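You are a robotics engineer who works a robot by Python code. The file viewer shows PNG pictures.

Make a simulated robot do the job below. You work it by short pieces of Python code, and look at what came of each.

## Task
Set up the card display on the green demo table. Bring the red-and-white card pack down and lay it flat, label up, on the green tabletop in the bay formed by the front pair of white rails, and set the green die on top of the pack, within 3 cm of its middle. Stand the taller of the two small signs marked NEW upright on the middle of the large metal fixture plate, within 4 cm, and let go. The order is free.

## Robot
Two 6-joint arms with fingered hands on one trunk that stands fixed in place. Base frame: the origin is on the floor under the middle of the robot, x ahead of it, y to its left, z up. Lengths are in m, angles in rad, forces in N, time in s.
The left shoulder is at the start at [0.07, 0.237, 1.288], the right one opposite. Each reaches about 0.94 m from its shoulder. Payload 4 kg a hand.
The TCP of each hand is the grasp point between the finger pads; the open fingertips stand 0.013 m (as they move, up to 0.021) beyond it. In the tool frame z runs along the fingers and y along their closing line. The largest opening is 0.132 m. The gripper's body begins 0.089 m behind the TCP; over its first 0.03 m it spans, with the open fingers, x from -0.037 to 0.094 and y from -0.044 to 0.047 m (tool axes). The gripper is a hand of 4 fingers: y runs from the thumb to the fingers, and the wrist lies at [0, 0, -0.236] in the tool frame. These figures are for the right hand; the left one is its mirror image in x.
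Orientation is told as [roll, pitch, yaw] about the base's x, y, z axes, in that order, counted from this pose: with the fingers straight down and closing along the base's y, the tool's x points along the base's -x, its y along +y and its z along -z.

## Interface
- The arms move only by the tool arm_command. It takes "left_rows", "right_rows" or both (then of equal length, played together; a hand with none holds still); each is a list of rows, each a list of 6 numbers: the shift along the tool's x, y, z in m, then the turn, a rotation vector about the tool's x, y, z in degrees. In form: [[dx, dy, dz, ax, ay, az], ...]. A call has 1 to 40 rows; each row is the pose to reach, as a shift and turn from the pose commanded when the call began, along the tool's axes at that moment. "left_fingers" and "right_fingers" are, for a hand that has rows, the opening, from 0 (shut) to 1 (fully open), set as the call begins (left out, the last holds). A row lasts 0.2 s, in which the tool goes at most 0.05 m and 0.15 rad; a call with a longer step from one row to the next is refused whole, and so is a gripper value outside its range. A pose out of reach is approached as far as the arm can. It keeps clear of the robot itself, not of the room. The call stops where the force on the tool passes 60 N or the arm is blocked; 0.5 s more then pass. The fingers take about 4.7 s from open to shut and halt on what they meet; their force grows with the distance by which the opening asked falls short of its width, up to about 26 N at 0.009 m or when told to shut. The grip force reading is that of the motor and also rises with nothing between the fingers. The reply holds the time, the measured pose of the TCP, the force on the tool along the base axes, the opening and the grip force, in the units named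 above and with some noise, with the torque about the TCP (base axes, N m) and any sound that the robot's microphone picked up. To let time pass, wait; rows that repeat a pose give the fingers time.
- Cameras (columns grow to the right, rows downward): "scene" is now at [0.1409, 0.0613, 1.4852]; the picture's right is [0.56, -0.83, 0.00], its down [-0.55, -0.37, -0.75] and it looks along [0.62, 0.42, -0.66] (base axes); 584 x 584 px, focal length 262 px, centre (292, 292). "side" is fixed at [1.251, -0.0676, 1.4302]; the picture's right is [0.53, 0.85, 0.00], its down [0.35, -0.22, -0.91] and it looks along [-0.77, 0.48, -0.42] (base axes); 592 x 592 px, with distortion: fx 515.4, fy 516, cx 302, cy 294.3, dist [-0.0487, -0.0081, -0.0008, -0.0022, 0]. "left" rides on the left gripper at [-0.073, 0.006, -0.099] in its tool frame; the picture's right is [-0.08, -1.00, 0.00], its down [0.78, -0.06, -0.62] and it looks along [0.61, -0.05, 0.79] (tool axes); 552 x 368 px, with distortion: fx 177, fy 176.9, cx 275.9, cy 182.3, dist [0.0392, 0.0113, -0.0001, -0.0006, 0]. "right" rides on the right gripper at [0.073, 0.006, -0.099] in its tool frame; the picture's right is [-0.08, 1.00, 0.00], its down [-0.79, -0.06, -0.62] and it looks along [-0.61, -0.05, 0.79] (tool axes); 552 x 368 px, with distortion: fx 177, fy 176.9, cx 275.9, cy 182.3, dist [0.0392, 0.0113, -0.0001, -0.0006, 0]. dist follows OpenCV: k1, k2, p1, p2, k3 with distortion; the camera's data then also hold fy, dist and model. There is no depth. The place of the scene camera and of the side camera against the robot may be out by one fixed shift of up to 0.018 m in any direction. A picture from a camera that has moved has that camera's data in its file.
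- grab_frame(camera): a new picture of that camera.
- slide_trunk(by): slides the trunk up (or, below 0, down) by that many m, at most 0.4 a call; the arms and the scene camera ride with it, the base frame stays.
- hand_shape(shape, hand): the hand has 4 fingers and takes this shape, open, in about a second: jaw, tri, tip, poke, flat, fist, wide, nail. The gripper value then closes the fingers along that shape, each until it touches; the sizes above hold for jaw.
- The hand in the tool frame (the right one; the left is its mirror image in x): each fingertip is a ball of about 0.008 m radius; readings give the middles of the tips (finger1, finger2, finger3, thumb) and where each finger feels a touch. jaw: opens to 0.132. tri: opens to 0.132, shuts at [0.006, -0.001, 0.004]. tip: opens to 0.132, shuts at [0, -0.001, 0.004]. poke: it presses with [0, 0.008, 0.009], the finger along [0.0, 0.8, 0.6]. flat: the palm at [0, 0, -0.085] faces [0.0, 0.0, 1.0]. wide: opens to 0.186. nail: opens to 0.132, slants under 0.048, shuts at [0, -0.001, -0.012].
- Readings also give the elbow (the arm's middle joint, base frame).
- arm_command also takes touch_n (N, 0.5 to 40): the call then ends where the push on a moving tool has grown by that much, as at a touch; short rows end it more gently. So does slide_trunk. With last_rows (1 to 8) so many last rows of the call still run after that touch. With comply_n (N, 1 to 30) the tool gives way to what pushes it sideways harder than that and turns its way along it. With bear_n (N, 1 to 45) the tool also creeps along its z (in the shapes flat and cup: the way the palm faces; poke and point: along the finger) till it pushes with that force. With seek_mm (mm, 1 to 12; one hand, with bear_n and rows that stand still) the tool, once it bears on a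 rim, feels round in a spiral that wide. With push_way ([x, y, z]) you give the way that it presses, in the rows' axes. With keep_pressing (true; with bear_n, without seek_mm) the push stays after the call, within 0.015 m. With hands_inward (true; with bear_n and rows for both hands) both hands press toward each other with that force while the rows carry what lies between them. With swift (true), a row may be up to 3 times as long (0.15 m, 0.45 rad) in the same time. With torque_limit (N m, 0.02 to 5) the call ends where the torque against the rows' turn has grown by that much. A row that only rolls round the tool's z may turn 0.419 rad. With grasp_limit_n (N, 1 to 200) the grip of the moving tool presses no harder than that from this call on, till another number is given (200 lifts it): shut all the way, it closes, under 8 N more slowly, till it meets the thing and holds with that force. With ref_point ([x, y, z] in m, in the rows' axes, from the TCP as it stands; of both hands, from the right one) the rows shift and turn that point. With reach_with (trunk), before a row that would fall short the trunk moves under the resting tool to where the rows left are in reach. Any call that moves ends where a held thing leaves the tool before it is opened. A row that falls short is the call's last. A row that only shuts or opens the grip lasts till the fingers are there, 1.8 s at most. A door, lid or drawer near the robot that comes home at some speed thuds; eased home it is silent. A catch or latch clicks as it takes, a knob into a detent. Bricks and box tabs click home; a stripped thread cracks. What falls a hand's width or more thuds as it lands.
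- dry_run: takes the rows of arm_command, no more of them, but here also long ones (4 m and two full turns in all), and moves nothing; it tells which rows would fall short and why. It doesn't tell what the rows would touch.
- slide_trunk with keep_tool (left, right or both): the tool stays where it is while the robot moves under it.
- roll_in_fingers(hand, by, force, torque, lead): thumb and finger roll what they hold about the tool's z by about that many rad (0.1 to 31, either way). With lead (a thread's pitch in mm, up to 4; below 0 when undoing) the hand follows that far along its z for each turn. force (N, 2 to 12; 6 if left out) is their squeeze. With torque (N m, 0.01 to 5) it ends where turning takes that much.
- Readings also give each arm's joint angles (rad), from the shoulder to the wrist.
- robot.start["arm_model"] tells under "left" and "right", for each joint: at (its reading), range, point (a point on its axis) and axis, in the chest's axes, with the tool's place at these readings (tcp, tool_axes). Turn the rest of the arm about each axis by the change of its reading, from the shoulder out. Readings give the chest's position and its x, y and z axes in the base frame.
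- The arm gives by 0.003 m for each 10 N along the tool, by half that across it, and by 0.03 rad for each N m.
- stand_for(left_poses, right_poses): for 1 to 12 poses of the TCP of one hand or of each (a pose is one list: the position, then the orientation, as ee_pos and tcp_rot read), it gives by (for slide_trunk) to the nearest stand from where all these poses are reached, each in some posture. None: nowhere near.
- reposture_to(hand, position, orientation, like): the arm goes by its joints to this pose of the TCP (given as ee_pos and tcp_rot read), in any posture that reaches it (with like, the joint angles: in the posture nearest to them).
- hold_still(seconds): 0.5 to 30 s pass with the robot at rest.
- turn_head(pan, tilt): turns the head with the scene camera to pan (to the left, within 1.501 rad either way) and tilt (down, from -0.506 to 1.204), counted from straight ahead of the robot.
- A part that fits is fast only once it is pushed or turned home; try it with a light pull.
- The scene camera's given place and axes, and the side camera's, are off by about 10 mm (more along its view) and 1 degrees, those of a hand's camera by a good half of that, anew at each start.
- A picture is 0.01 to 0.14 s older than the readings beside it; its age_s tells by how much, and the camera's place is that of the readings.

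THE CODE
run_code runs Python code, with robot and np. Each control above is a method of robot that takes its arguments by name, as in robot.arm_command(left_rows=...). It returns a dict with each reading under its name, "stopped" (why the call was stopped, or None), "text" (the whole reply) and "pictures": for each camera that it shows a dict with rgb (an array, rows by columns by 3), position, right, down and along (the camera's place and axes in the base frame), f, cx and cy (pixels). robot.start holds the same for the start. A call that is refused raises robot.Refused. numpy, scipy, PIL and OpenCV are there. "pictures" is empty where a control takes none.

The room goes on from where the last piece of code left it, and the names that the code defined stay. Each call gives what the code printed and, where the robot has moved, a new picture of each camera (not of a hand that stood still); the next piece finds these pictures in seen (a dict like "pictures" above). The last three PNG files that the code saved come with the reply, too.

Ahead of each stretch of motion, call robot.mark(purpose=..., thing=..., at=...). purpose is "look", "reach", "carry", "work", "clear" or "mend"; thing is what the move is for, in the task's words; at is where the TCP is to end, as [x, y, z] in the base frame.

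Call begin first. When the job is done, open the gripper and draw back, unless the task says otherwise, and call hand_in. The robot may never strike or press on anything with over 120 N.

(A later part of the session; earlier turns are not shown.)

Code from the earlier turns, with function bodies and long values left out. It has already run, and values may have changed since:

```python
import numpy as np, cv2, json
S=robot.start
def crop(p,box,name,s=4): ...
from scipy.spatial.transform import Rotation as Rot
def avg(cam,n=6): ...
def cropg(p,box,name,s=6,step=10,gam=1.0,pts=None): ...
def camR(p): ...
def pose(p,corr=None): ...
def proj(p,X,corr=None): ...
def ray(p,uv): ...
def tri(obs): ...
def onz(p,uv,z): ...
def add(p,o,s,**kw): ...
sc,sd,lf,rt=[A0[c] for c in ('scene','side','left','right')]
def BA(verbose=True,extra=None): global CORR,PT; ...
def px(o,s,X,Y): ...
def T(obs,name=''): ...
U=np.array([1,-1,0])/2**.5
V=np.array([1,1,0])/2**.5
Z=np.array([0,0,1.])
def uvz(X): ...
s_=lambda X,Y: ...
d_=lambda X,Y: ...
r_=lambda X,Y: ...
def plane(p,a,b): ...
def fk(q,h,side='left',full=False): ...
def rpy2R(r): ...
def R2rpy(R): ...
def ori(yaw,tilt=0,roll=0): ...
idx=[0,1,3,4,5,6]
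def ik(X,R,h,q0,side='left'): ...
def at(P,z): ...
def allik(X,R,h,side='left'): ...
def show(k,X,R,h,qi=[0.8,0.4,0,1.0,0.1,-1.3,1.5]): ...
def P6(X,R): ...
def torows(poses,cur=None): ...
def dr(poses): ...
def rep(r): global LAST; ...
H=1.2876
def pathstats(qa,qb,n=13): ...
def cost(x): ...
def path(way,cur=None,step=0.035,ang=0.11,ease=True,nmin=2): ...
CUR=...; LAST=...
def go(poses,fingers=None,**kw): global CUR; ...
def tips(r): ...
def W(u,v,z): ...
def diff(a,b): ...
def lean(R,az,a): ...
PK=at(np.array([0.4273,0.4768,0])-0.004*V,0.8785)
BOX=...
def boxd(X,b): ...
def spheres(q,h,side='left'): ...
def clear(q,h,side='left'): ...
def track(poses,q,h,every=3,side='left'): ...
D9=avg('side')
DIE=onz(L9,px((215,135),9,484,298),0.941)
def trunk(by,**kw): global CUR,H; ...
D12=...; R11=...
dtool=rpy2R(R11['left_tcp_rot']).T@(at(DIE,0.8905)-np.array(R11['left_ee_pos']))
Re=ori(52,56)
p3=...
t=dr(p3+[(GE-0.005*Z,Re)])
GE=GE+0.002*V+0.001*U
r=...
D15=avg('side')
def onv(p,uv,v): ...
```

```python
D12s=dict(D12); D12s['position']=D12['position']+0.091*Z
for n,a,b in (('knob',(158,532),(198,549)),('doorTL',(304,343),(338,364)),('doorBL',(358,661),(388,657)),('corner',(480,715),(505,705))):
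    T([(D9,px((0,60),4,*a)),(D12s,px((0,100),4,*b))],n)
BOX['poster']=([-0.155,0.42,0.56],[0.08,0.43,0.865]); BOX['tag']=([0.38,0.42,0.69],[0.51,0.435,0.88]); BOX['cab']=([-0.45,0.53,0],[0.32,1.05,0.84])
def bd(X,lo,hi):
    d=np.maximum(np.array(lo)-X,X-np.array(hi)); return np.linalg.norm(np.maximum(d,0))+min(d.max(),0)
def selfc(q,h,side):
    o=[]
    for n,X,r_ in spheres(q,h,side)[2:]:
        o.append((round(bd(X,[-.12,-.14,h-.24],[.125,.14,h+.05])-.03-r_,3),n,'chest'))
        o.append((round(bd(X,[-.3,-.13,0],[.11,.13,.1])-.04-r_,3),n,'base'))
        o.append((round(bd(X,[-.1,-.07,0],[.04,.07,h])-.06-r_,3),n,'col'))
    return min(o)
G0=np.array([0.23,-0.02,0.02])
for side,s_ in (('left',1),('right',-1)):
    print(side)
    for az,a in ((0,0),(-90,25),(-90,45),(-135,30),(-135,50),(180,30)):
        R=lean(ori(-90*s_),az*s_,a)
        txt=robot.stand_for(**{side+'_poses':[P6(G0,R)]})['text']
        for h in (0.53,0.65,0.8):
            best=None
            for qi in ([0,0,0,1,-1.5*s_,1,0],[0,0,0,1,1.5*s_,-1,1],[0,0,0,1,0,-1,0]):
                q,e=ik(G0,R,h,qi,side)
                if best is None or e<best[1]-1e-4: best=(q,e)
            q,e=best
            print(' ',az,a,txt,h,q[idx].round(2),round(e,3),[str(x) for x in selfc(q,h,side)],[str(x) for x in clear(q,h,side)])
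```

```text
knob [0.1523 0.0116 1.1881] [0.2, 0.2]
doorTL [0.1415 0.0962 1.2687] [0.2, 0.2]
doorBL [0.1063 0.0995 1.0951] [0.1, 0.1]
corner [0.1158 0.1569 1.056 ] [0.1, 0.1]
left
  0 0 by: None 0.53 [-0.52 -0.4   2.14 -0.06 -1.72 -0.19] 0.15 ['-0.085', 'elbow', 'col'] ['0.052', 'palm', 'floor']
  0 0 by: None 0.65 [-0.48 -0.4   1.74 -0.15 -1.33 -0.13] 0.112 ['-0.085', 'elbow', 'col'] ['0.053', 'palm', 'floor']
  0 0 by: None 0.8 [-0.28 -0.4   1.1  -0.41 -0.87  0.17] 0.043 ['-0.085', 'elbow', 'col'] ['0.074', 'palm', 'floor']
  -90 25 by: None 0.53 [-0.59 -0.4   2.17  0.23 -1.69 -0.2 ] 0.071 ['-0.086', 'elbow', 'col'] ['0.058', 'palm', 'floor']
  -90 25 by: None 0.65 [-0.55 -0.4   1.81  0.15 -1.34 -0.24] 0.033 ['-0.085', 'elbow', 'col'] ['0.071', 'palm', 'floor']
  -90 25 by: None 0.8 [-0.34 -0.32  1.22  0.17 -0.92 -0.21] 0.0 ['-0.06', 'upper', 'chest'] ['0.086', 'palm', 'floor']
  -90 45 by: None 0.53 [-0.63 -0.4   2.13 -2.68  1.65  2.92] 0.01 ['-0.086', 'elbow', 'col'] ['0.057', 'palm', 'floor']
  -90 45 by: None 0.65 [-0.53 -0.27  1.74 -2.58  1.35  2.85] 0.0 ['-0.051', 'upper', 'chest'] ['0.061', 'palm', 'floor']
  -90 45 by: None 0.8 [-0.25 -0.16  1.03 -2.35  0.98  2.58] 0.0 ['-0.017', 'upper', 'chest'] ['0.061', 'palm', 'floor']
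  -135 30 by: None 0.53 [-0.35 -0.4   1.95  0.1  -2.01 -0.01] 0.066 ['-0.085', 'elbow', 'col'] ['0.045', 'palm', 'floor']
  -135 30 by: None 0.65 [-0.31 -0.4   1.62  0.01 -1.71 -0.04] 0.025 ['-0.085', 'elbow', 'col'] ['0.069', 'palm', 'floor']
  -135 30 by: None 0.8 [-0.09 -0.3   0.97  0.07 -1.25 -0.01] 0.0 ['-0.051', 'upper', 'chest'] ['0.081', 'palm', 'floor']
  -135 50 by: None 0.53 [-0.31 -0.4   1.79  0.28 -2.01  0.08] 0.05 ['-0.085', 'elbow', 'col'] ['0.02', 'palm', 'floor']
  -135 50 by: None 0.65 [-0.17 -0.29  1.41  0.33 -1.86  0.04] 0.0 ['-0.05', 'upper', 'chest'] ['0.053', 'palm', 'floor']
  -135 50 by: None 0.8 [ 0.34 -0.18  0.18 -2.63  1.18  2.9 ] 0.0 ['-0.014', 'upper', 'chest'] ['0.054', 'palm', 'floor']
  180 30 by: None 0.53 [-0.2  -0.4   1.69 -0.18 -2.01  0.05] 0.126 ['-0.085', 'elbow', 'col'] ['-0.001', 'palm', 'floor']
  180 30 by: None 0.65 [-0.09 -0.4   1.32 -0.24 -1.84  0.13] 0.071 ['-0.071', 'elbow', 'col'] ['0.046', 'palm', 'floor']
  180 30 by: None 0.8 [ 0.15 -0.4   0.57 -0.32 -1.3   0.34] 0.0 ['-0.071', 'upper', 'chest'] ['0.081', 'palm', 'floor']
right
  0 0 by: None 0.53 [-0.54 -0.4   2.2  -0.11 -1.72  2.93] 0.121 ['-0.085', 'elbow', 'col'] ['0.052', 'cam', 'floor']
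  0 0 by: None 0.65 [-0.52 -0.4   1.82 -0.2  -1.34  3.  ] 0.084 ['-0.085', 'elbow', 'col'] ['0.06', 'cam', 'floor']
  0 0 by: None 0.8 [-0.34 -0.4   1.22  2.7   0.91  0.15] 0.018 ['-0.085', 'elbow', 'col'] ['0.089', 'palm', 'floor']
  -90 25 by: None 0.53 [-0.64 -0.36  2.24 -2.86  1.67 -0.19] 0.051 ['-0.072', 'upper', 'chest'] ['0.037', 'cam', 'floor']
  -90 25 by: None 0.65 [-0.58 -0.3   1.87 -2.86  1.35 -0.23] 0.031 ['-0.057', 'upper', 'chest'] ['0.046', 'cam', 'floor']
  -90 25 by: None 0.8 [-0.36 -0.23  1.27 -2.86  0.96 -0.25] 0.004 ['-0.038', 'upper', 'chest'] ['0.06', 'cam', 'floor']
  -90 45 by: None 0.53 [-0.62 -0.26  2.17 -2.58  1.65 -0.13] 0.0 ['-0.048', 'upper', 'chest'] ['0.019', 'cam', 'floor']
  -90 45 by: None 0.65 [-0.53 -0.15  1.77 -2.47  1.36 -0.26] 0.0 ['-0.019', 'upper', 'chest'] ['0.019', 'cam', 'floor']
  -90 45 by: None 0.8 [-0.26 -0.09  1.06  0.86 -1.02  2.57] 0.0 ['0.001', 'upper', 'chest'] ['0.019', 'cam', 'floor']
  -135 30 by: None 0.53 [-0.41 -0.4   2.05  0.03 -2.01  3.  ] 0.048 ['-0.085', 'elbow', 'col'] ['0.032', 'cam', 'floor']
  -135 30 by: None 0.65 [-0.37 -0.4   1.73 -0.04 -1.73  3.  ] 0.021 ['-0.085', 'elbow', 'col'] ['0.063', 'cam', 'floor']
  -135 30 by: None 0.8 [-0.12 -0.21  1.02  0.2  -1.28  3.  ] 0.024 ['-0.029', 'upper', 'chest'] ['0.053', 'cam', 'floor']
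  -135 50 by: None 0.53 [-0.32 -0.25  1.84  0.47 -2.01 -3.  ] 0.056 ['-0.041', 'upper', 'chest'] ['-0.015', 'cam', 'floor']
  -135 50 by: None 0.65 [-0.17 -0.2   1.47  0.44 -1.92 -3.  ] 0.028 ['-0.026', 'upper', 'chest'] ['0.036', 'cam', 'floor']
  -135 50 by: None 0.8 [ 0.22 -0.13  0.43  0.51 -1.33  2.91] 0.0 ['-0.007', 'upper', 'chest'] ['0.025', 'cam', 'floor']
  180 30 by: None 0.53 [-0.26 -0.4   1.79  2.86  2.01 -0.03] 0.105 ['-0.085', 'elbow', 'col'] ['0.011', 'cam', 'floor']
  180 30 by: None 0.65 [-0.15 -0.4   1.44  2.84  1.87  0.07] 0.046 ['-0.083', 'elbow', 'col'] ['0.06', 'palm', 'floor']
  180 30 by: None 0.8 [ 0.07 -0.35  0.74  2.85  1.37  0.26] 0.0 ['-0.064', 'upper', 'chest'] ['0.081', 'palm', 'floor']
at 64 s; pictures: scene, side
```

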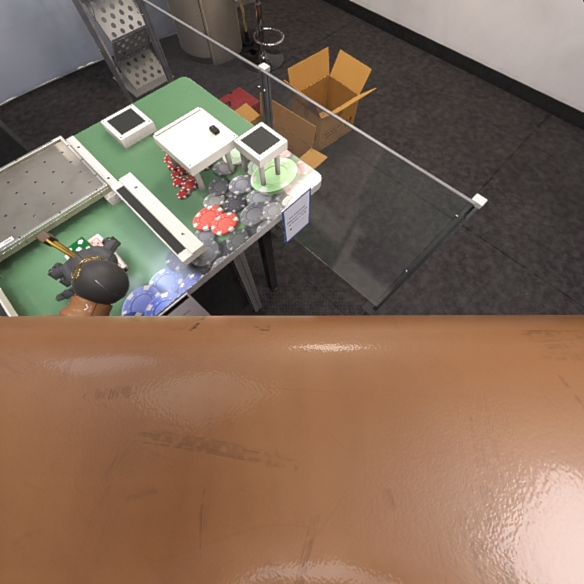

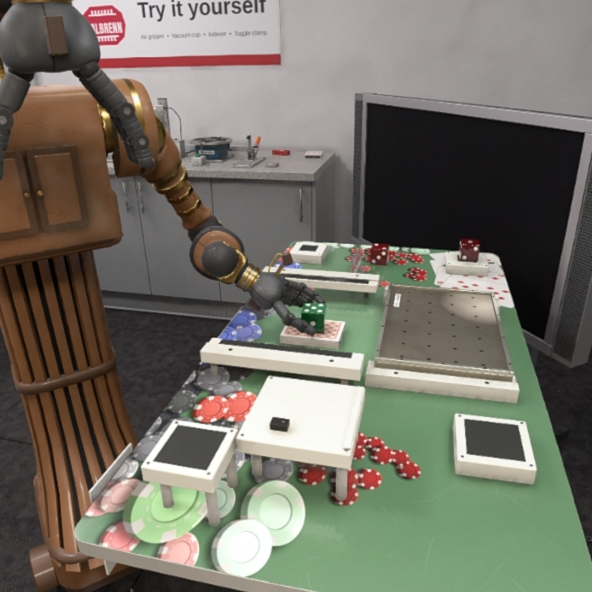

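```python
CURR=[np.array(S['right_ee_pos']),rpy2R(S['right_tcp_rot'])]
print(robot.stand_for(right_poses=[P6(np.array([.35,-.3,.02]),ori(0))])['text'],robot.stand_for(right_poses=[P6(np.array([.35,-.3,.3]),ori(0))])['text'])
for side,s_ in (('left',1),('right',-1)):
  for x,y in ((0.23,-0.02),(0.23,-0.07)):
    for yw,a in ((-90,45),(-90,55),(-90,65),(-110,55),(-110,65),(-125,60)):
        R=ori(yw*s_,a); G=np.array([x,y,0.025])
        t1=robot.stand_for(**{side+'_poses':[P6(G,R)]})['text']
        t2=robot.dry_run(**{side+'_rows':torows([(G+0.56*Z,R)],CUR if s_>0 else CURR)})['text'].split('\n')[0]
        print(side,x,y,yw,a,(G-0.236*R[:,2]).round(3),t1,'|',t2[30:200])
```

```text
by: -0.6 by: -0.3
left 0.23 -0.02 -90 45 [0.23  0.147 0.192] by: None | w 1 (row 1: the arm would meet the robot's body; short by 0.041 m and 0.157 rad; the last pose is in reach with the trunk moved by 0.1 m; with reach_with the robot looks 
left 0.23 -0.02 -90 55 [0.23  0.173 0.16 ] by: None | 
left 0.23 -0.02 -90 65 [0.23  0.194 0.125] by: None | 
left 0.23 -0.02 -110 55 [0.296 0.162 0.16 ] by: None | 
left 0.23 -0.02 -110 65 [0.303 0.181 0.125] by: None | 
left 0.23 -0.02 -125 60 [0.347 0.147 0.143] by: None | 
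left 0.23 -0.07 -90 45 [0.23  0.097 0.192] by: None | w 1 (row 1: the arm would meet the robot's body; short by 0.142 m and 0.524 rad; no clear posture reaches the last pose from here; with reach_with the robot looks for a p
left 0.23 -0.07 -90 55 [0.23  0.123 0.16 ] by: None | w 1 (row 1: the arm would meet the robot's body; short by 0.071 m and 0.262 rad; the last pose is in reach with the trunk moved by 0.1 m; with reach_with the robot looks 
left 0.23 -0.07 -90 65 [0.23  0.144 0.125] by: None | w 1 (row 1: the arm would meet the robot's body; short by 0.022 m and 0.087 rad; the last pose is in reach with the trunk moved by 0.05 m; with reach_with the robot looks
left 0.23 -0.07 -110 55 [0.296 0.112 0.16 ] by: None | w 1 (row 1: the arm would meet the robot's body; short by 0.049 m and 0.227 rad; no clear posture reaches the last pose from here; it does with the tool turned by [-0.209
left 0.23 -0.07 -110 65 [0.303 0.131 0.125] by: None | w 1 (row 1: the arm would meet the robot's body; short by 0.007 m and 0.035 rad; the last pose is in reach with the trunk moved by 0.05 m; with reach_with the robot looks
left 0.23 -0.07 -125 60 [0.347 0.097 0.143] by: None | w 1 (row 1: the arm would meet the robot's body; short by 0.038 m and 0.175 rad; no clear posture reaches the last pose from here; with reach_with the robot looks for a p
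right 0.23 -0.02 -90 45 [ 0.23  -0.187  0.192] by: None | ow 1 (row 1: joint 3, 5 at its end (1 is at the shoulder); short by 0.859 m and 1.71 rad; another posture of the arm reaches the last pose; with reach_with the robot look
right 0.23 -0.02 -90 55 [ 0.23  -0.213  0.16 ] by: None | ow 1 (row 1: joint 3, 5 at its end (1 is at the shoulder); short by 0.859 m and 1.798 rad; another posture of the arm reaches the last pose; with reach_with the robot loo
right 0.23 -0.02 -90 65 [ 0.23  -0.234  0.125] by: None | ow 1 (row 1: joint 3, 5 at its end (1 is at the shoulder); short by 0.859 m and 1.868 rad; another posture of the arm reaches the last pose; with reach_with the robot loo
right 0.23 -0.02 -110 55 [ 0.296 -0.202  0.16 ] by: None | ow 1 (row 1: joint 3, 5 at its end (1 is at the shoulder); short by 0.859 m and 2.059 rad; another posture of the arm reaches the last pose; with reach_with the robot loo
right 0.23 -0.02 -110 65 [ 0.303 -0.221  0.125] by: None | ow 1 (row 1: joint 3, 5 at its end (1 is at the shoulder); short by 0.859 m and 2.129 rad; another posture of the arm reaches the last pose; with reach_with the robot loo
right 0.23 -0.02 -125 60 [ 0.347 -0.187  0.143] by: None | ow 1 (row 1: joint 3, 5 at its end (1 is at the shoulder); short by 0.859 m and 2.304 rad; another posture of the arm reaches the last pose; with reach_with the robot loo
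right 0.23 -0.07 -90 45 [ 0.23  -0.237  0.192] by: None | ow 1 (row 1: joint 3, 5 at its end (1 is at the shoulder); short by 0.863 m and 1.71 rad; another posture of the arm reaches the last pose; with reach_with the robot look
right 0.23 -0.07 -90 55 [ 0.23  -0.263  0.16 ] by: None | ow 1 (row 1: joint 3, 5 at its end (1 is at the shoulder); short by 0.863 m and 1.798 rad; another posture of the arm reaches the last pose; with reach_with the robot loo
right 0.23 -0.07 -90 65 [ 0.23  -0.284  0.125] by: None | ow 1 (row 1: joint 3, 5 at its end (1 is at the shoulder); short by 0.863 m and 1.868 rad; another posture of the arm reaches the last pose; with reach_with the robot loo
right 0.23 -0.07 -110 55 [ 0.296 -0.252  0.16 ] by: -0.5 | ow 1 (row 1: joint 3, 5 at its end (1 is at the shoulder); short by 0.863 m and 2.059 rad; another posture of the arm reaches the last pose; with reach_with the robot loo
right 0.23 -0.07 -110 65 [ 0.303 -0.271  0.125] by: None | ow 1 (row 1: joint 3, 5 at its end (1 is at the shoulder); short by 0.863 m and 2.129 rad; another posture of the arm reaches the last pose; with reach_with the robot loo
right 0.23 -0.07 -125 60 [ 0.347 -0.237  0.143] by: None | ow 1 (row 1: joint 3, 5 at its end (1 is at the shoulder); short by 0.863 m and 2.304 rad; another posture of the arm reaches the last pose; with reach_with the robot loo
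at 64 s; pictures: scene, side
```

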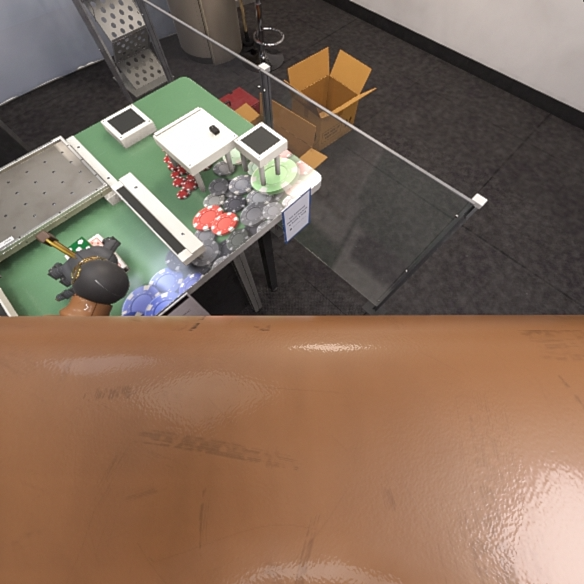

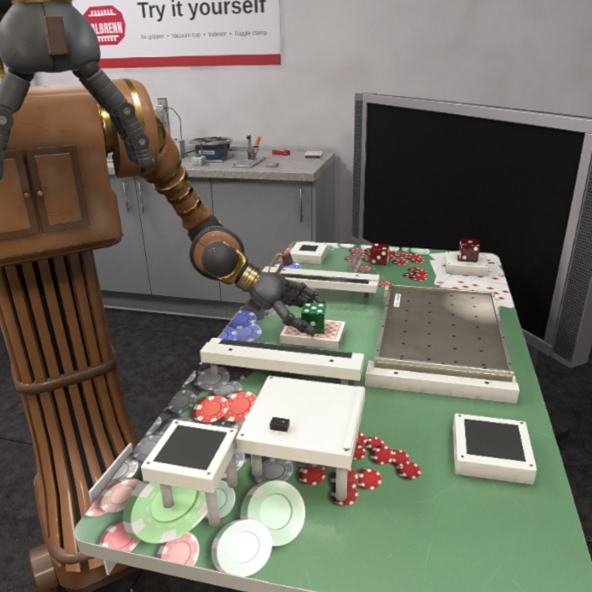

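```python
def wp(w,R): return (np.array(w,float)+0.236*R[:,2],R)
def wpath(way,cur=None,step=0.035,ang=0.11):
    """like path, but smooth for the wrist"""
    c=cur or CUR
    tw=lambda X,R:(X-0.236*R[:,2],R)
    return [wp(*p) for p in path([tw(*w) for w in way],cur=tw(*c),step=step,ang=ang)]
def maxstep(pp,cur=None):
    P=[tuple(cur or CUR)]+pp
    return max(np.linalg.norm(a[0]-b[0]) for a,b in zip(P,P[1:])),max(Rot.from_matrix(a[1].T@b[1]).magnitude() for a,b in zip(P,P[1:]))
BOX['die']=([-0.065,0.605,0.86],[-0.005,0.665,0.93]); BOX['pack']=([-0.08,0.57,0.86],[0.01,0.70,0.879])
def tipclear(pp,tp):
    return min((round(boxd(X+R@np.array(t),b)-0.01,3),i,k) for i,(X,R) in enumerate(pp) for t in tp for k,b in BOX.items())
way=[(CUR[0]+0.07*Z,CUR[1]),wp([.345,.28,1.125],ori(25,56)),wp([.35,.22,1.12],ori(-25,56)),wp([.30,.20,1.04],ori(-58,55)),wp([.26,.20,.80],ori(-78,52))]
pp=wpath(way,step=0.03,ang=0.12)
print(maxstep(pp),tipclear(pp,[[-.023,.074,.005],[0,.074,.005],[.023,.102,-.01],[0,-.076,.004]]))
qe,w=track(pp,np.array(LAST['left_joint angles']),H,3); print(dr(pp))
```

```text
(np.float64(0.04263490500183426), 0.11697438552750325) (np.float64(0.02), 20, 'table')
    0 [0.422 0.471 0.916] [-0.4   0.56  2.3  -0.39 -1.47  2.78] 0.0 el [-0.02  0.43  1.  ] wr [0.3  0.32 1.05] 0.048 ('palm', 'die')
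    3 [0.436 0.459 0.978] [-0.33  0.71  2.43 -0.23 -1.6   2.76] 0.0 el [0.01 0.47 1.02] wr [0.3  0.32 1.11] 0.093 ('palm', 'die')
    6 [0.517 0.373 0.993] [-0.13  0.35  2.37 -0.2  -1.42  2.19] 0.0 el [0.06 0.36 0.95] wr [0.34 0.28 1.12] 0.102 ('palm', 'railR')
    9 [0.542 0.281 0.992] [-0.1   0.14  2.36 -0.04 -1.3   1.78] 0.0 el [0.07 0.29 0.93] wr [0.35 0.26 1.12] 0.095 ('palm', 'railR')
    12 [0.54  0.188 0.99 ] [-0.1  -0.04  2.36  0.17 -1.31  1.37] 0.0 el [0.07 0.22 0.93] wr [0.35 0.23 1.12] 0.093 ('palm', 'railR')
    15 [0.508 0.107 0.979] [-0.14 -0.16  2.35  0.38 -1.4   1.  ] 0.0 el [0.05 0.18 0.93] wr [0.34 0.21 1.11] 0.093 ('palm', 'railR')
    18 [0.423 0.046 0.92 ] [-0.34 -0.25  2.33  0.58 -1.46  0.59] 0.0 el [-0.02  0.15  0.95] wr [0.31 0.2  1.06] 0.095 ('palm', 'railR')
    21 [0.371 0.029 0.85 ] [-0.45 -0.2   2.21  0.7  -1.41  0.35] 0.0 el [-0.05  0.16  0.96] wr [0.29 0.2  0.99] 0.083 ('palm', 'table')
    24 [0.332 0.022 0.762] [-0.49 -0.15  1.99  0.79 -1.3   0.11] 0.0 el [-0.07  0.18  0.96] wr [0.27 0.2  0.9 ] 0.056 ('wrist', 'poster')
    27 [0.302 0.018 0.668] [-0.44 -0.1   1.68  0.87 -1.21 -0.14] 0.0 el [-0.05  0.2   0.95] wr [0.26 0.2  0.81] 0.054 ('wrist', 'poster')
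    28 [0.299 0.018 0.655] [-0.42 -0.1   1.63  0.88 -1.2  -0.18] 0.0 el [-0.05  0.2   0.95] wr [0.26 0.2  0.8 ] 0.055 ('wrist', 'poster')
n 29 err 0.0 jump 0.21 margin 0.09 (np.float64(0.048), 'palm', 'die')
left hand would fall short: row 16, 17, 18, 19, 20, 21, 22, 23, 24 (row 16: the arm would meet the robot's body; short by 0.005 m and 0.017 rad; another posture of the arm reaches the last pose; with reach_with the robot looks for a place from which the rows are in reach)
at 64 s; pictures: scene, side
```

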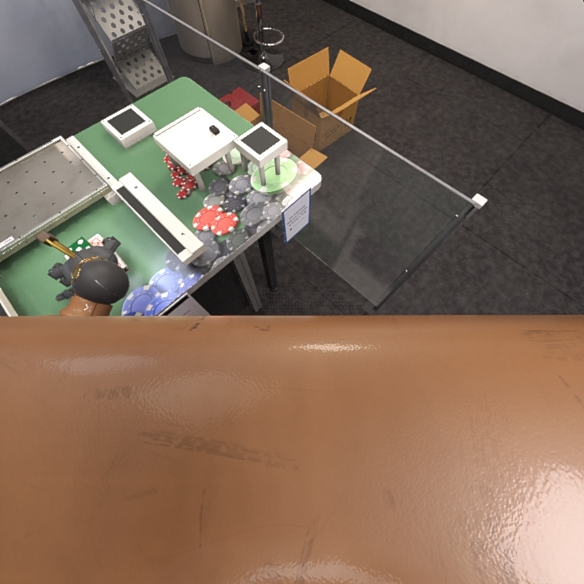

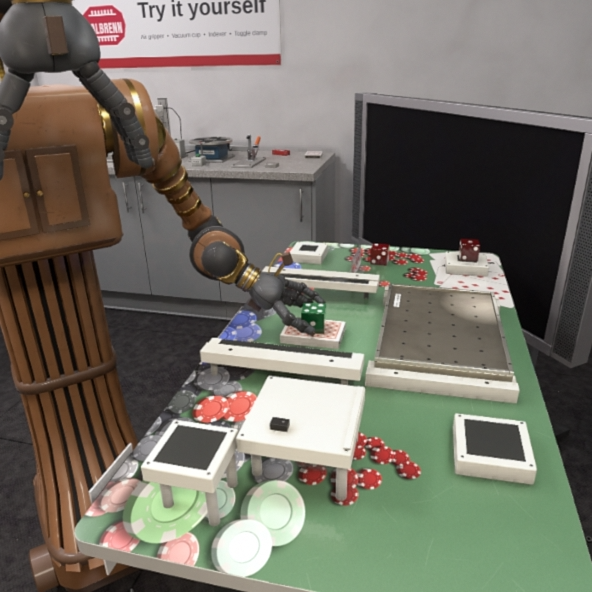

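```python
way=[(CUR[0]+0.07*Z,CUR[1]),wp([.345,.28,1.125],ori(25,56)),wp([.34,.24,1.12],ori(-28,56)),wp([.275,.232,1.06],ori(-66,56)),wp([.245,.225,.92],ori(-78,55)),wp([.24,.21,.72],ori(-80,54))]
pp=wpath(way,step=0.032,ang=0.12)
tc=tipclear(pp,[[-.023,.074,.005],[0,.074,.005],[.023,.102,-.01],[0,-.076,.004]][:]); print(maxstep(pp),tc,tipclear(pp[4:],[[-.023,.074,.005],[0,.074,.005],[.023,.102,-.01],[0,-.076,.004]]))
qe,w=track(pp,np.array(LAST['left_joint angles']),H,0); t=dr(pp); print(t)
if t.startswith('every'):
    robot.mark(purpose='mend',thing='the fallen taller NEW sign',at=[float(v) for v in pp[-1][0]])
    r=go(pp,fingers=1.0,grasp_limit_n=200)
    L16=avg('left'); c=proj(L16,np.array([.2,-.02,0]))[0].astype(int); print(c)
    cropg(L16,(c[0]-45,c[1]-45,c[0]+45,c[1]+45),'a.png',10,gam=0.6)
```

```text
(np.float64(0.04259404210582881), 0.11602999474965861) (np.float64(0.033), 0, 'table') (np.float64(0.034), 0, 'die')
n 33 err 0.0 jump 0.2 margin 0.08 (np.float64(0.048), 'palm', 'die')
every row is in reach
stopped None | t 71.3
   left_ee_pos [0.2756, 0.0215, 0.5804]
   left_tcp_rot [0.004, -0.941, -1.392]
   left_contact_force [-0.4, -0.8, -0.5]
   left_wrist_torque [-0.04, 0.01, 0.01]
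   left_gripper_width 0.1314
   left_grasp_force 0.0
   left_shape tri
   left_fingertips [[-0.0232, 0.0746, 0.0046], [-0.0001, 0.0736, 0.0048], [0.0235, 0.1021, -0.0133], [-0.0002, -0.076, 0.0028]]
   left_joint angles [-0.346, -0.058, 0.0, 1.306, 1.047, -1.08, -0.431]
   left_elbow [-0.0232, 0.217, 0.9433]
   left joints allow a turn about the tool's z of [2.443, -3.316]
   chest position [0.0013, 0.0, 1.2871]
   aim [0.2732 0.022  0.5813] [ 0.    -0.942 -1.396]
[287 218]
at 71 s; pictures: scene, left, side, a.png
```

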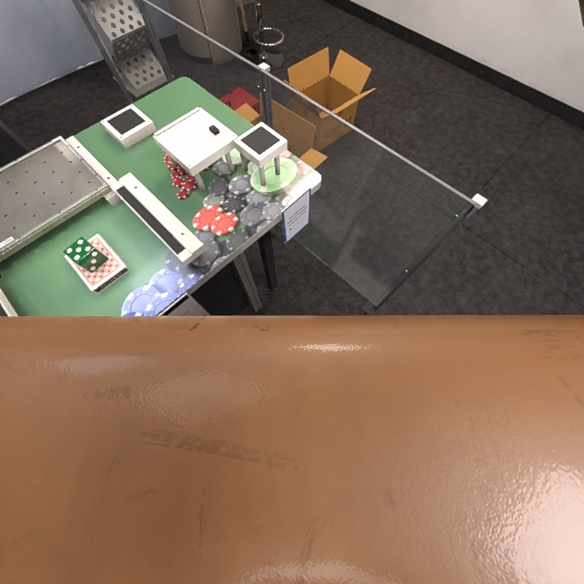

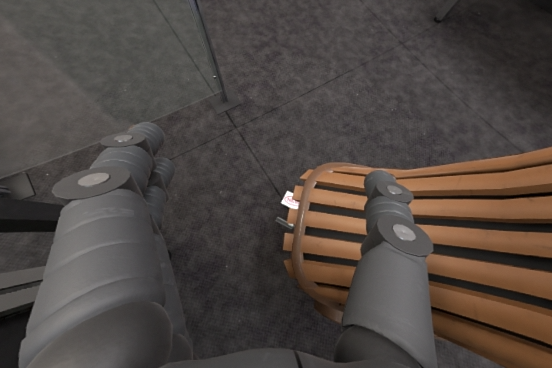

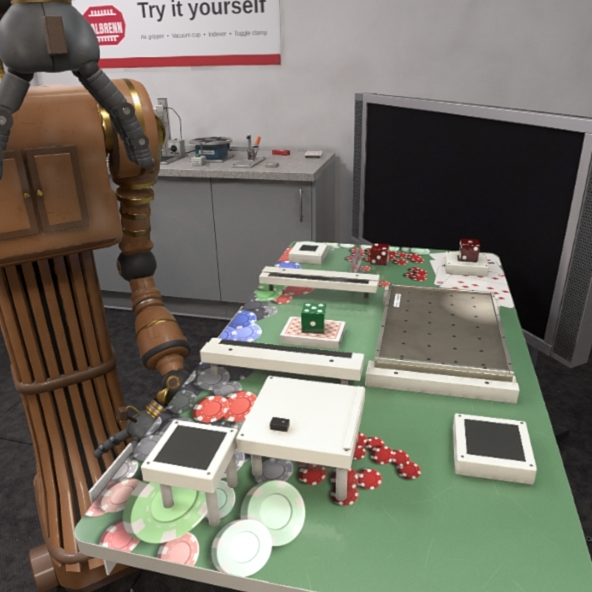

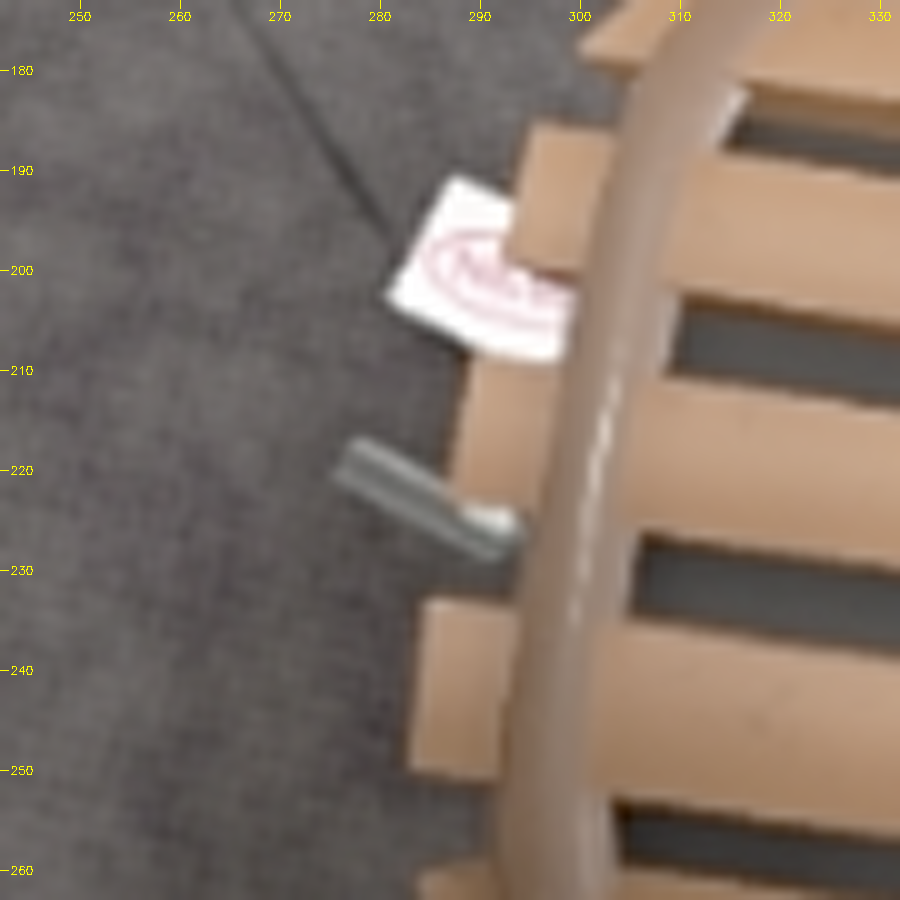

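```python
o=(242,173)
for n,q,z in (('cardTopOuter',(455,173),0.003),('cardBotOuter',(385,295),0.013),('footUpOuter',(358,436),0.047),('footUpInner',(527,530),0.047),('footLowOuter',(332,475),0.0),('footLowInner',(500,563),0.0)):
    print(n,onz(L16,px(o,10,*q),z).round(4))
print(pose(L16)[0])
D16=avg('side')
T([(L16,px(o,10,527,530)),(D16,(131.5,588))],'foot corner')
for nm,a in (('s1',(285+10,185)),('s2',(292.5,199.2)),('s3',(300,177.7)),('s4',(289.2,208.6)),('s5',(287,223)),('s0',(308,168))):
    for b in ((80.7,572),(66,570.8),(89.5,569.6),(104,564.5)):
        X=tri([(L16,a),(D16,b)]); e=np.linalg.norm(proj(D16,X)[0]-b)
        if e<3: print(nm,b,X.round(3),round(e,1))
cropg(L16,(255,140,400,330),'a.png',5,gam=0.6)
```

```text
cardTopOuter [ 0.2211 -0.1283  0.003 ]
cardBotOuter [ 0.2385 -0.0714  0.013 ]
footUpOuter [ 0.2387 -0.0127  0.047 ]
footUpInner [0.1726 0.0057 0.047 ]
footLowOuter [ 0.2428 -0.0011  0.    ]
footLowInner [0.1731 0.0163 0.    ]
[0.27232203 0.05706618 0.69329344]
foot corner [0.1719 0.0067 0.0405] [0.4, 0.6]
s1 (89.5, 569.6) [ 0.222 -0.083  0.241] 0.3
s2 (104, 564.5) [ 0.22  -0.046  0.234] 0.0
s3 (80.7, 572) [ 0.213 -0.106  0.237] 1.1
s0 (66, 570.8) [ 0.198 -0.137  0.245] 0.6
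at 71 s; pictures: a.png
```

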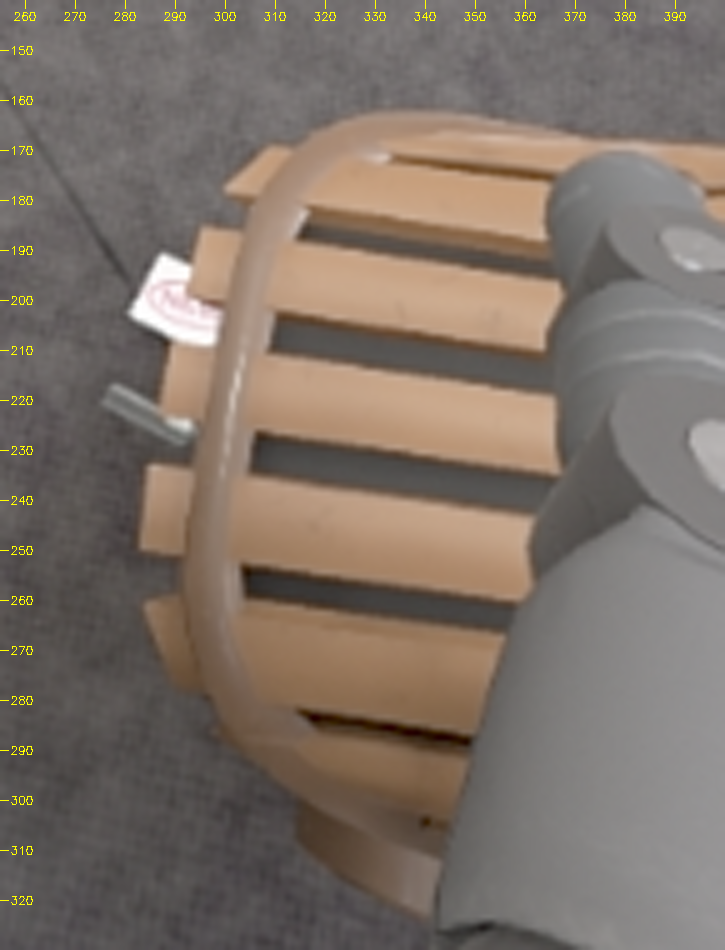

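```python
qr0=np.array(LAST['right_joint angles'])
RP=wp([.38,-.37,1.02],ori(-90,-62))
qr,e=ik(*RP,H,[0,0.5,0,1.9,1.3,-1.3,-0.5],'right'); print(RP[0],qr.round(2),e)
for s in np.linspace(0,1,9):
    q=qr0+(qr-qr0)*s; X,R=fk(q,H,'right'); print(X.round(3),uvz(X),[str(x) for x in clear(q,H,'right')])
print('low',clear(qr,H-0.55,'right'),selfc(qr,H-0.55,'right'))
F0=np.array([0.228,-0.005,0.032])
for yw,a in ((-125,55),(-135,55),(-145,55),(-135,65),(-150,65),(-160,60)):
    R=ori(yw,a); print(yw,a,(F0-0.236*R[:,2]).round(3),dr([(F0,R)])[30:230])
    for h in (0.72,0.76):
        q,e=ik(F0,R,h,[0,-0.1,0,0.8,1,-1.4,-0.8]); print('     ',h,q[idx].round(2),round(e,3),[str(x) for x in clear(q,h)])
```

```text
[ 0.38       -0.16162437  0.90920471] [-0.19  0.58  0.    2.    1.62 -1.45  0.26] 9.904832549642098e-13
[0.665 0.011 1.328] [0.4628 0.478  1.3276] ['0.452', 'palm', 'small']
[ 0.718 -0.003  1.253] [0.5097 0.5055 1.2526] ['0.373', 'palm', 'small']
[ 0.75  -0.036  1.172] [0.5556 0.5051 1.1719] ['0.297', 'palm', 'small']
[ 0.755 -0.081  1.09 ] [0.5911 0.4764 1.0901] ['0.238', 'palm', 'glass']
[ 0.729 -0.129  1.015] [0.6063 0.4241 1.0152] ['0.151', 'palm', 'glass']
[ 0.673 -0.167  0.955] [0.5941 0.3574 0.9553] ['0.093', 'palm', 'glass']
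[ 0.593 -0.187  0.916] [0.5514 0.2866 0.9162] ['0.084', 'palm', 'glass']
[ 0.493 -0.184  0.9  ] [0.4793 0.2185 0.9001] ['0.122', 'wrist', 'glass']
[ 0.38  -0.162  0.909] [0.383  0.1544 0.9092] ['0.171', 'wrist', 'glass']
low (np.float64(0.14), 'wrist', 'glass') (np.float64(0.115), 'upper', 'chest')
-125 55 [0.339 0.153 0.167] w 1 (row 1: the arm is stretched; short by 0.445 m and 0.628 rad; the last pose is in reach with the trunk moved by -0.55 m; with reach_with the robot looks for a place from which the rows are in reac
      0.72 [-0.12 -0.16  1.16  0.6  -1.65 -0.73] 0.0 ['0.057', 'palm', 'floor']
      0.76 [-0.02 -0.14  0.91  0.62 -1.52 -0.81] 0.0 ['0.057', 'palm', 'floor']
-135 55 [0.365 0.132 0.167] w 1 (row 1: the arm is stretched; short by 0.447 m and 0.768 rad; the last pose is in reach with the trunk moved by -0.5 m; with reach_with the robot looks for a place from which the rows are in reach
      0.72 [-0.04 -0.19  1.06  0.48 -1.72 -0.83] 0.0 ['0.057', 'palm', 'floor']
      0.76 [ 0.07 -0.17  0.79  0.5  -1.57 -0.9 ] 0.0 ['0.057', 'palm', 'floor']
-145 55 [0.386 0.106 0.167] w 1 (row 1: the arm is stretched; short by 0.448 m and 0.925 rad; no clear posture reaches the last pose from here; with reach_with the robot looks for a place from which the rows are in reach)
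      0.72 [ 0.04 -0.23  0.96  0.35 -1.77 -0.93] 0.0 ['0.057', 'palm', 'floor']
      0.76 [ 0.18 -0.2   0.63  0.38 -1.59 -0.99] 0.0 ['0.057', 'palm', 'floor']
-135 65 [0.379 0.146 0.132] w 1 (row 1: the arm is stretched; short by 0.453 m and 0.803 rad; the last pose is in reach with the trunk moved by -0.55 m; with reach_with the robot looks for a place from which the rows are in reac
      0.72 [ 0.1  -0.15  0.78  0.63 -1.73 -0.89] 0.0 ['0.038', 'palm', 'floor']
      0.76 [ 0.37 -0.13  0.18  0.67 -1.46 -1.09] 0.003 ['0.04', 'palm', 'floor']
-150 65 [0.413 0.102 0.132] w 1 (row 1: the arm is stretched; short by 0.454 m and 1.012 rad; no clear posture reaches the last pose from here; with reach_with the robot looks for a place from which the rows are in reach)
      0.72 [ 0.29 -0.2   0.48  0.43 -1.74 -1.04] 0.0 ['0.038', 'palm', 'floor']
      0.76 [ 0.41 -0.19  0.18  0.44 -1.53 -1.12] 0.021 ['0.056', 'palm', 'floor']
-160 60 [0.42  0.065 0.15 ] w 1 (row 1: the arm is stretched; short by 0.454 m and 1.152 rad; no clear posture reaches the last pose from here; with reach_with the robot looks for a place from which the rows are in reach)
      0.72 [ 0.28 -0.26  0.54  0.23 -1.77 -1.09] 0.0 ['0.047', 'palm', 'floor']
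      0.76 [ 0.43 -0.24  0.18  0.26 -1.53 -1.15] 0.017 ['0.062', 'palm', 'floor']
at 71 s; pictures: scene, side
```

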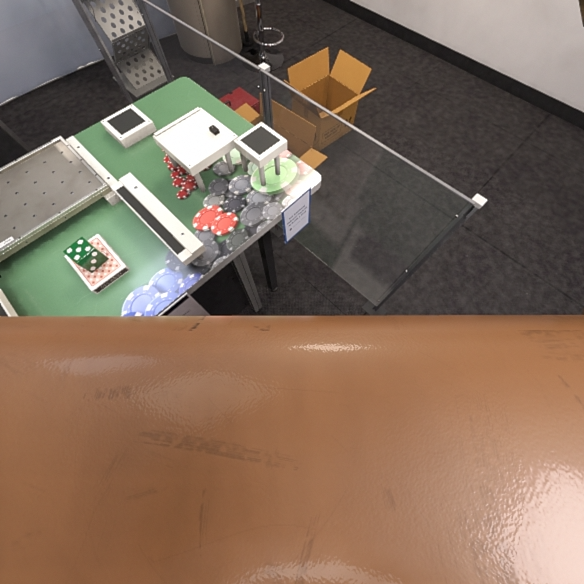

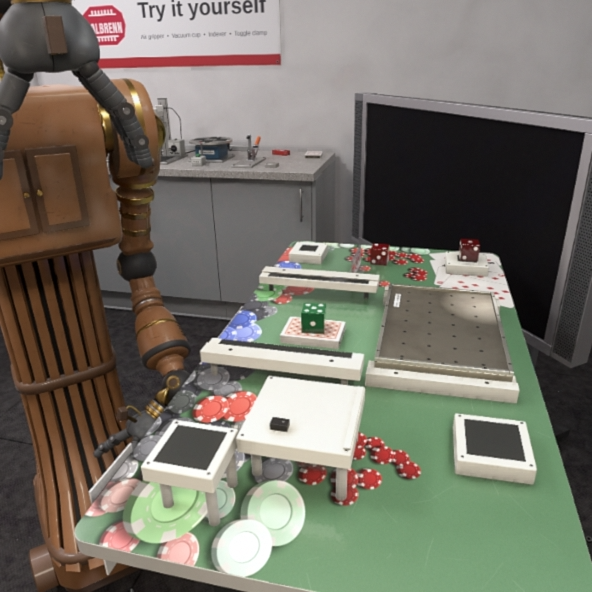

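```python
RP=wp([.38,-.36,1.115],ori(-90,-60))
qr,e=ik(*RP,H,[0,0.5,0,1.9,1.3,-1.3,-0.5],'right'); print(RP[0],qr.round(2),e)
cl=min(clear(qr0+(qr-qr0)*s,H,'right') for s in np.linspace(0,1,15)); print(cl)
robot.mark(purpose='mend',thing='the fallen taller NEW sign',at=[float(v) for v in RP[0]])
if e<1e-3 and cl[0]>0.08:
  try:
    r=robot.reposture_to(hand='right',position=[float(v) for v in RP[0]],orientation=[float(v) for v in R2rpy(RP[1])],like=[float(v) for v in qr])
    print(r['text']); LAST=r; CURR=[RP[0].copy(),RP[1].copy()]
  except robot.Refused as e: print('refused',e)
```

```text
[ 0.38     -0.155618  0.997   ] [-0.11  0.73  0.    2.19  1.71 -1.41  0.52] 1.723220941206943e-08
(np.float64(0.141), 'palm', 'glass')
clock: 78.0
left_ee_pos: [0.2755, 0.0215, 0.5803]
left_tcp_rot: [0.004, -0.942, -1.398]
left_contact_force: [-0.5, -0.1, -0.2]
left_wrist_torque: [-0.02, -0.03, 0.01]
left_gripper_width: 0.1314
left_grasp_force: 0.0
left_shape: tri
left_fingertips: [[-0.0232, 0.0746, 0.0046], [-0.0001, 0.0736, 0.0048], [0.0235, 0.1021, -0.0133], [-0.0002, -0.076, 0.0028]]
left_joint angles: [-0.344, -0.058, 0.0, 1.302, 1.045, -1.084, -0.435]
left_elbow: [-0.0224, 0.2156, 0.9398]
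right_ee_pos: [0.3792, -0.1562, 0.9981]
right_tcp_rot: [0.002, 1.048, -1.574]
right_contact_force: [-0.3, -0.1, 0.0]
right_wrist_torque: [0.0, 0.01, 0.0]
right_gripper_width: 0.132
right_grasp_force: 0.2
right_shape: jaw
right_fingertips: [[0.0229, 0.0741, 0.006], [0.0, 0.0746, 0.0048], [-0.0222, 0.0743, 0.0044], [-0.0006, -0.0755, 0.0038]]
right_joint angles: [-0.115, 0.737, 0.0, 2.194, 1.71, -1.396, 0.52]
right_elbow: [0.0683, -0.4777, 1.0208]
trunk travel left (down, up): [-0.771, 0.169]
chest position: [0.0013, 0.0, 1.2876]
chest axes: [[1.0, -0.0001, -0.0004], [0.0001, 1.0, 0.0], [0.0004, 0.0, 1.0]]
head pan, tilt: [0.0, 1.199]
at 78 s; pictures: scene, right, side
```

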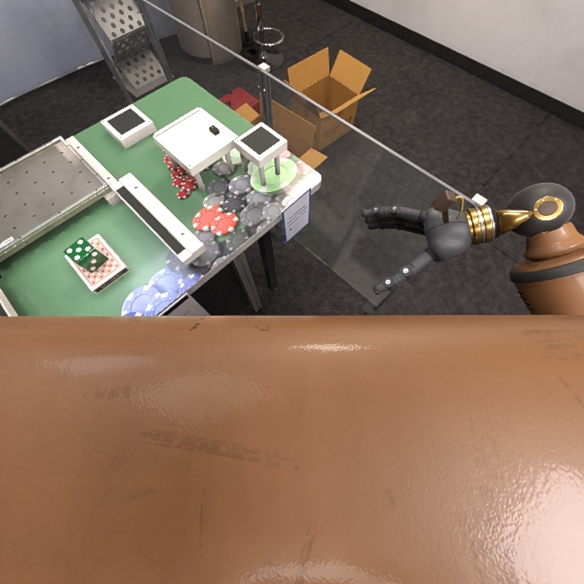

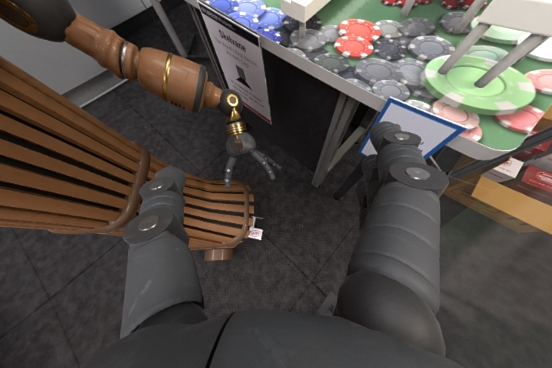

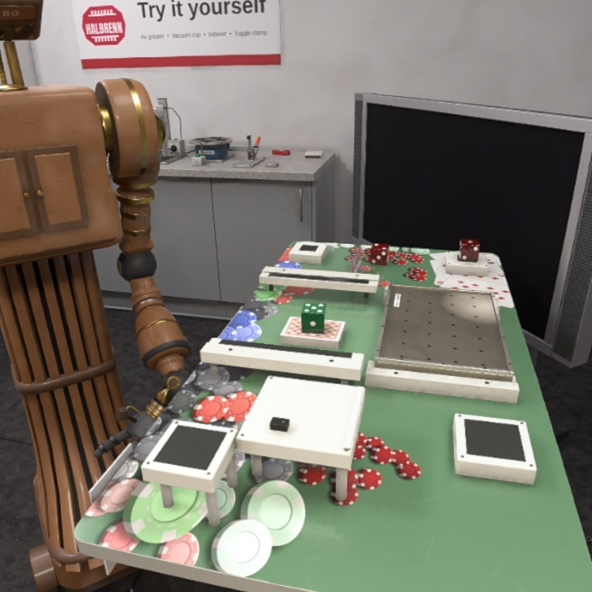

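```python
R17=avg('right'); D17=avg('side'); L17=avg('left')
SK=np.array([[.235,.222,.19],[.27,.222,.192],[.34,.2,.18],[.42,.165,.165],[.5,.125,.145],[.6,.1,.135],[.75,.1,.14],[1.0,.09,.13]])
def skirt(z,n=48):
    fx=np.interp(z,SK[:,0],SK[:,1]); hw=np.interp(z,SK[:,0],SK[:,2]); t=np.linspace(-np.pi/2,np.pi/2,n)
    return np.stack([-0.03+(fx+0.03)*np.abs(np.cos(t))**.5,hw*np.sign(t)*np.abs(np.sin(t))**.5,z+0*t],1)
pts=np.vstack([skirt(z) for z in SK[:,0]])
cropg(R17,(90,130,300,280),'a.png',5,gam=0.6,pts=proj(R17,pts))
cropg(D17,(0,330,200,592),'b.png',4,gam=0.6,pts=proj(D17,pts))
cropg(L17,(260,130,552,368),'c.png',4,gam=0.6,pts=proj(L17,pts[:48*6]))
for x in (0.12,0.16,0.2,0.24,0.28,0.32):
    print(x,dr([(np.array([x,0.02,0.27]),ori(-90,75))])[36:190])
```

```text
0.12 ow 1: joint 3 at its end (1 is at the shoulder); short by 0.237 m and 0.279 rad; the last pose is in reach with the trunk moved by -0.35 m; with reach_wit
0.16 ow 1: the arm is stretched; short by 0.228 m and 0.279 rad; the last pose is in reach with the trunk moved by -0.35 m; with reach_with the robot looks for
0.2 ow 1: the arm is stretched; short by 0.223 m and 0.279 rad; the last pose is in reach with the trunk moved by -0.35 m; with reach_with the robot looks for
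0.24 ow 1: the arm is stretched; short by 0.221 m and 0.279 rad; the last pose is in reach with the trunk moved by -0.35 m; with reach_with the robot looks for
0.28 ow 1: the arm is stretched; short by 0.222 m and 0.279 rad; the last pose is in reach with the trunk moved by -0.35 m; with reach_with the robot looks for
0.32 ow 1: the arm is stretched; short by 0.227 m and 0.279 rad; the last pose is in reach with the trunk moved by -0.4 m; with reach_with the robot looks for
at 78 s; pictures: scene, side, a.png, b.png, c.png
```

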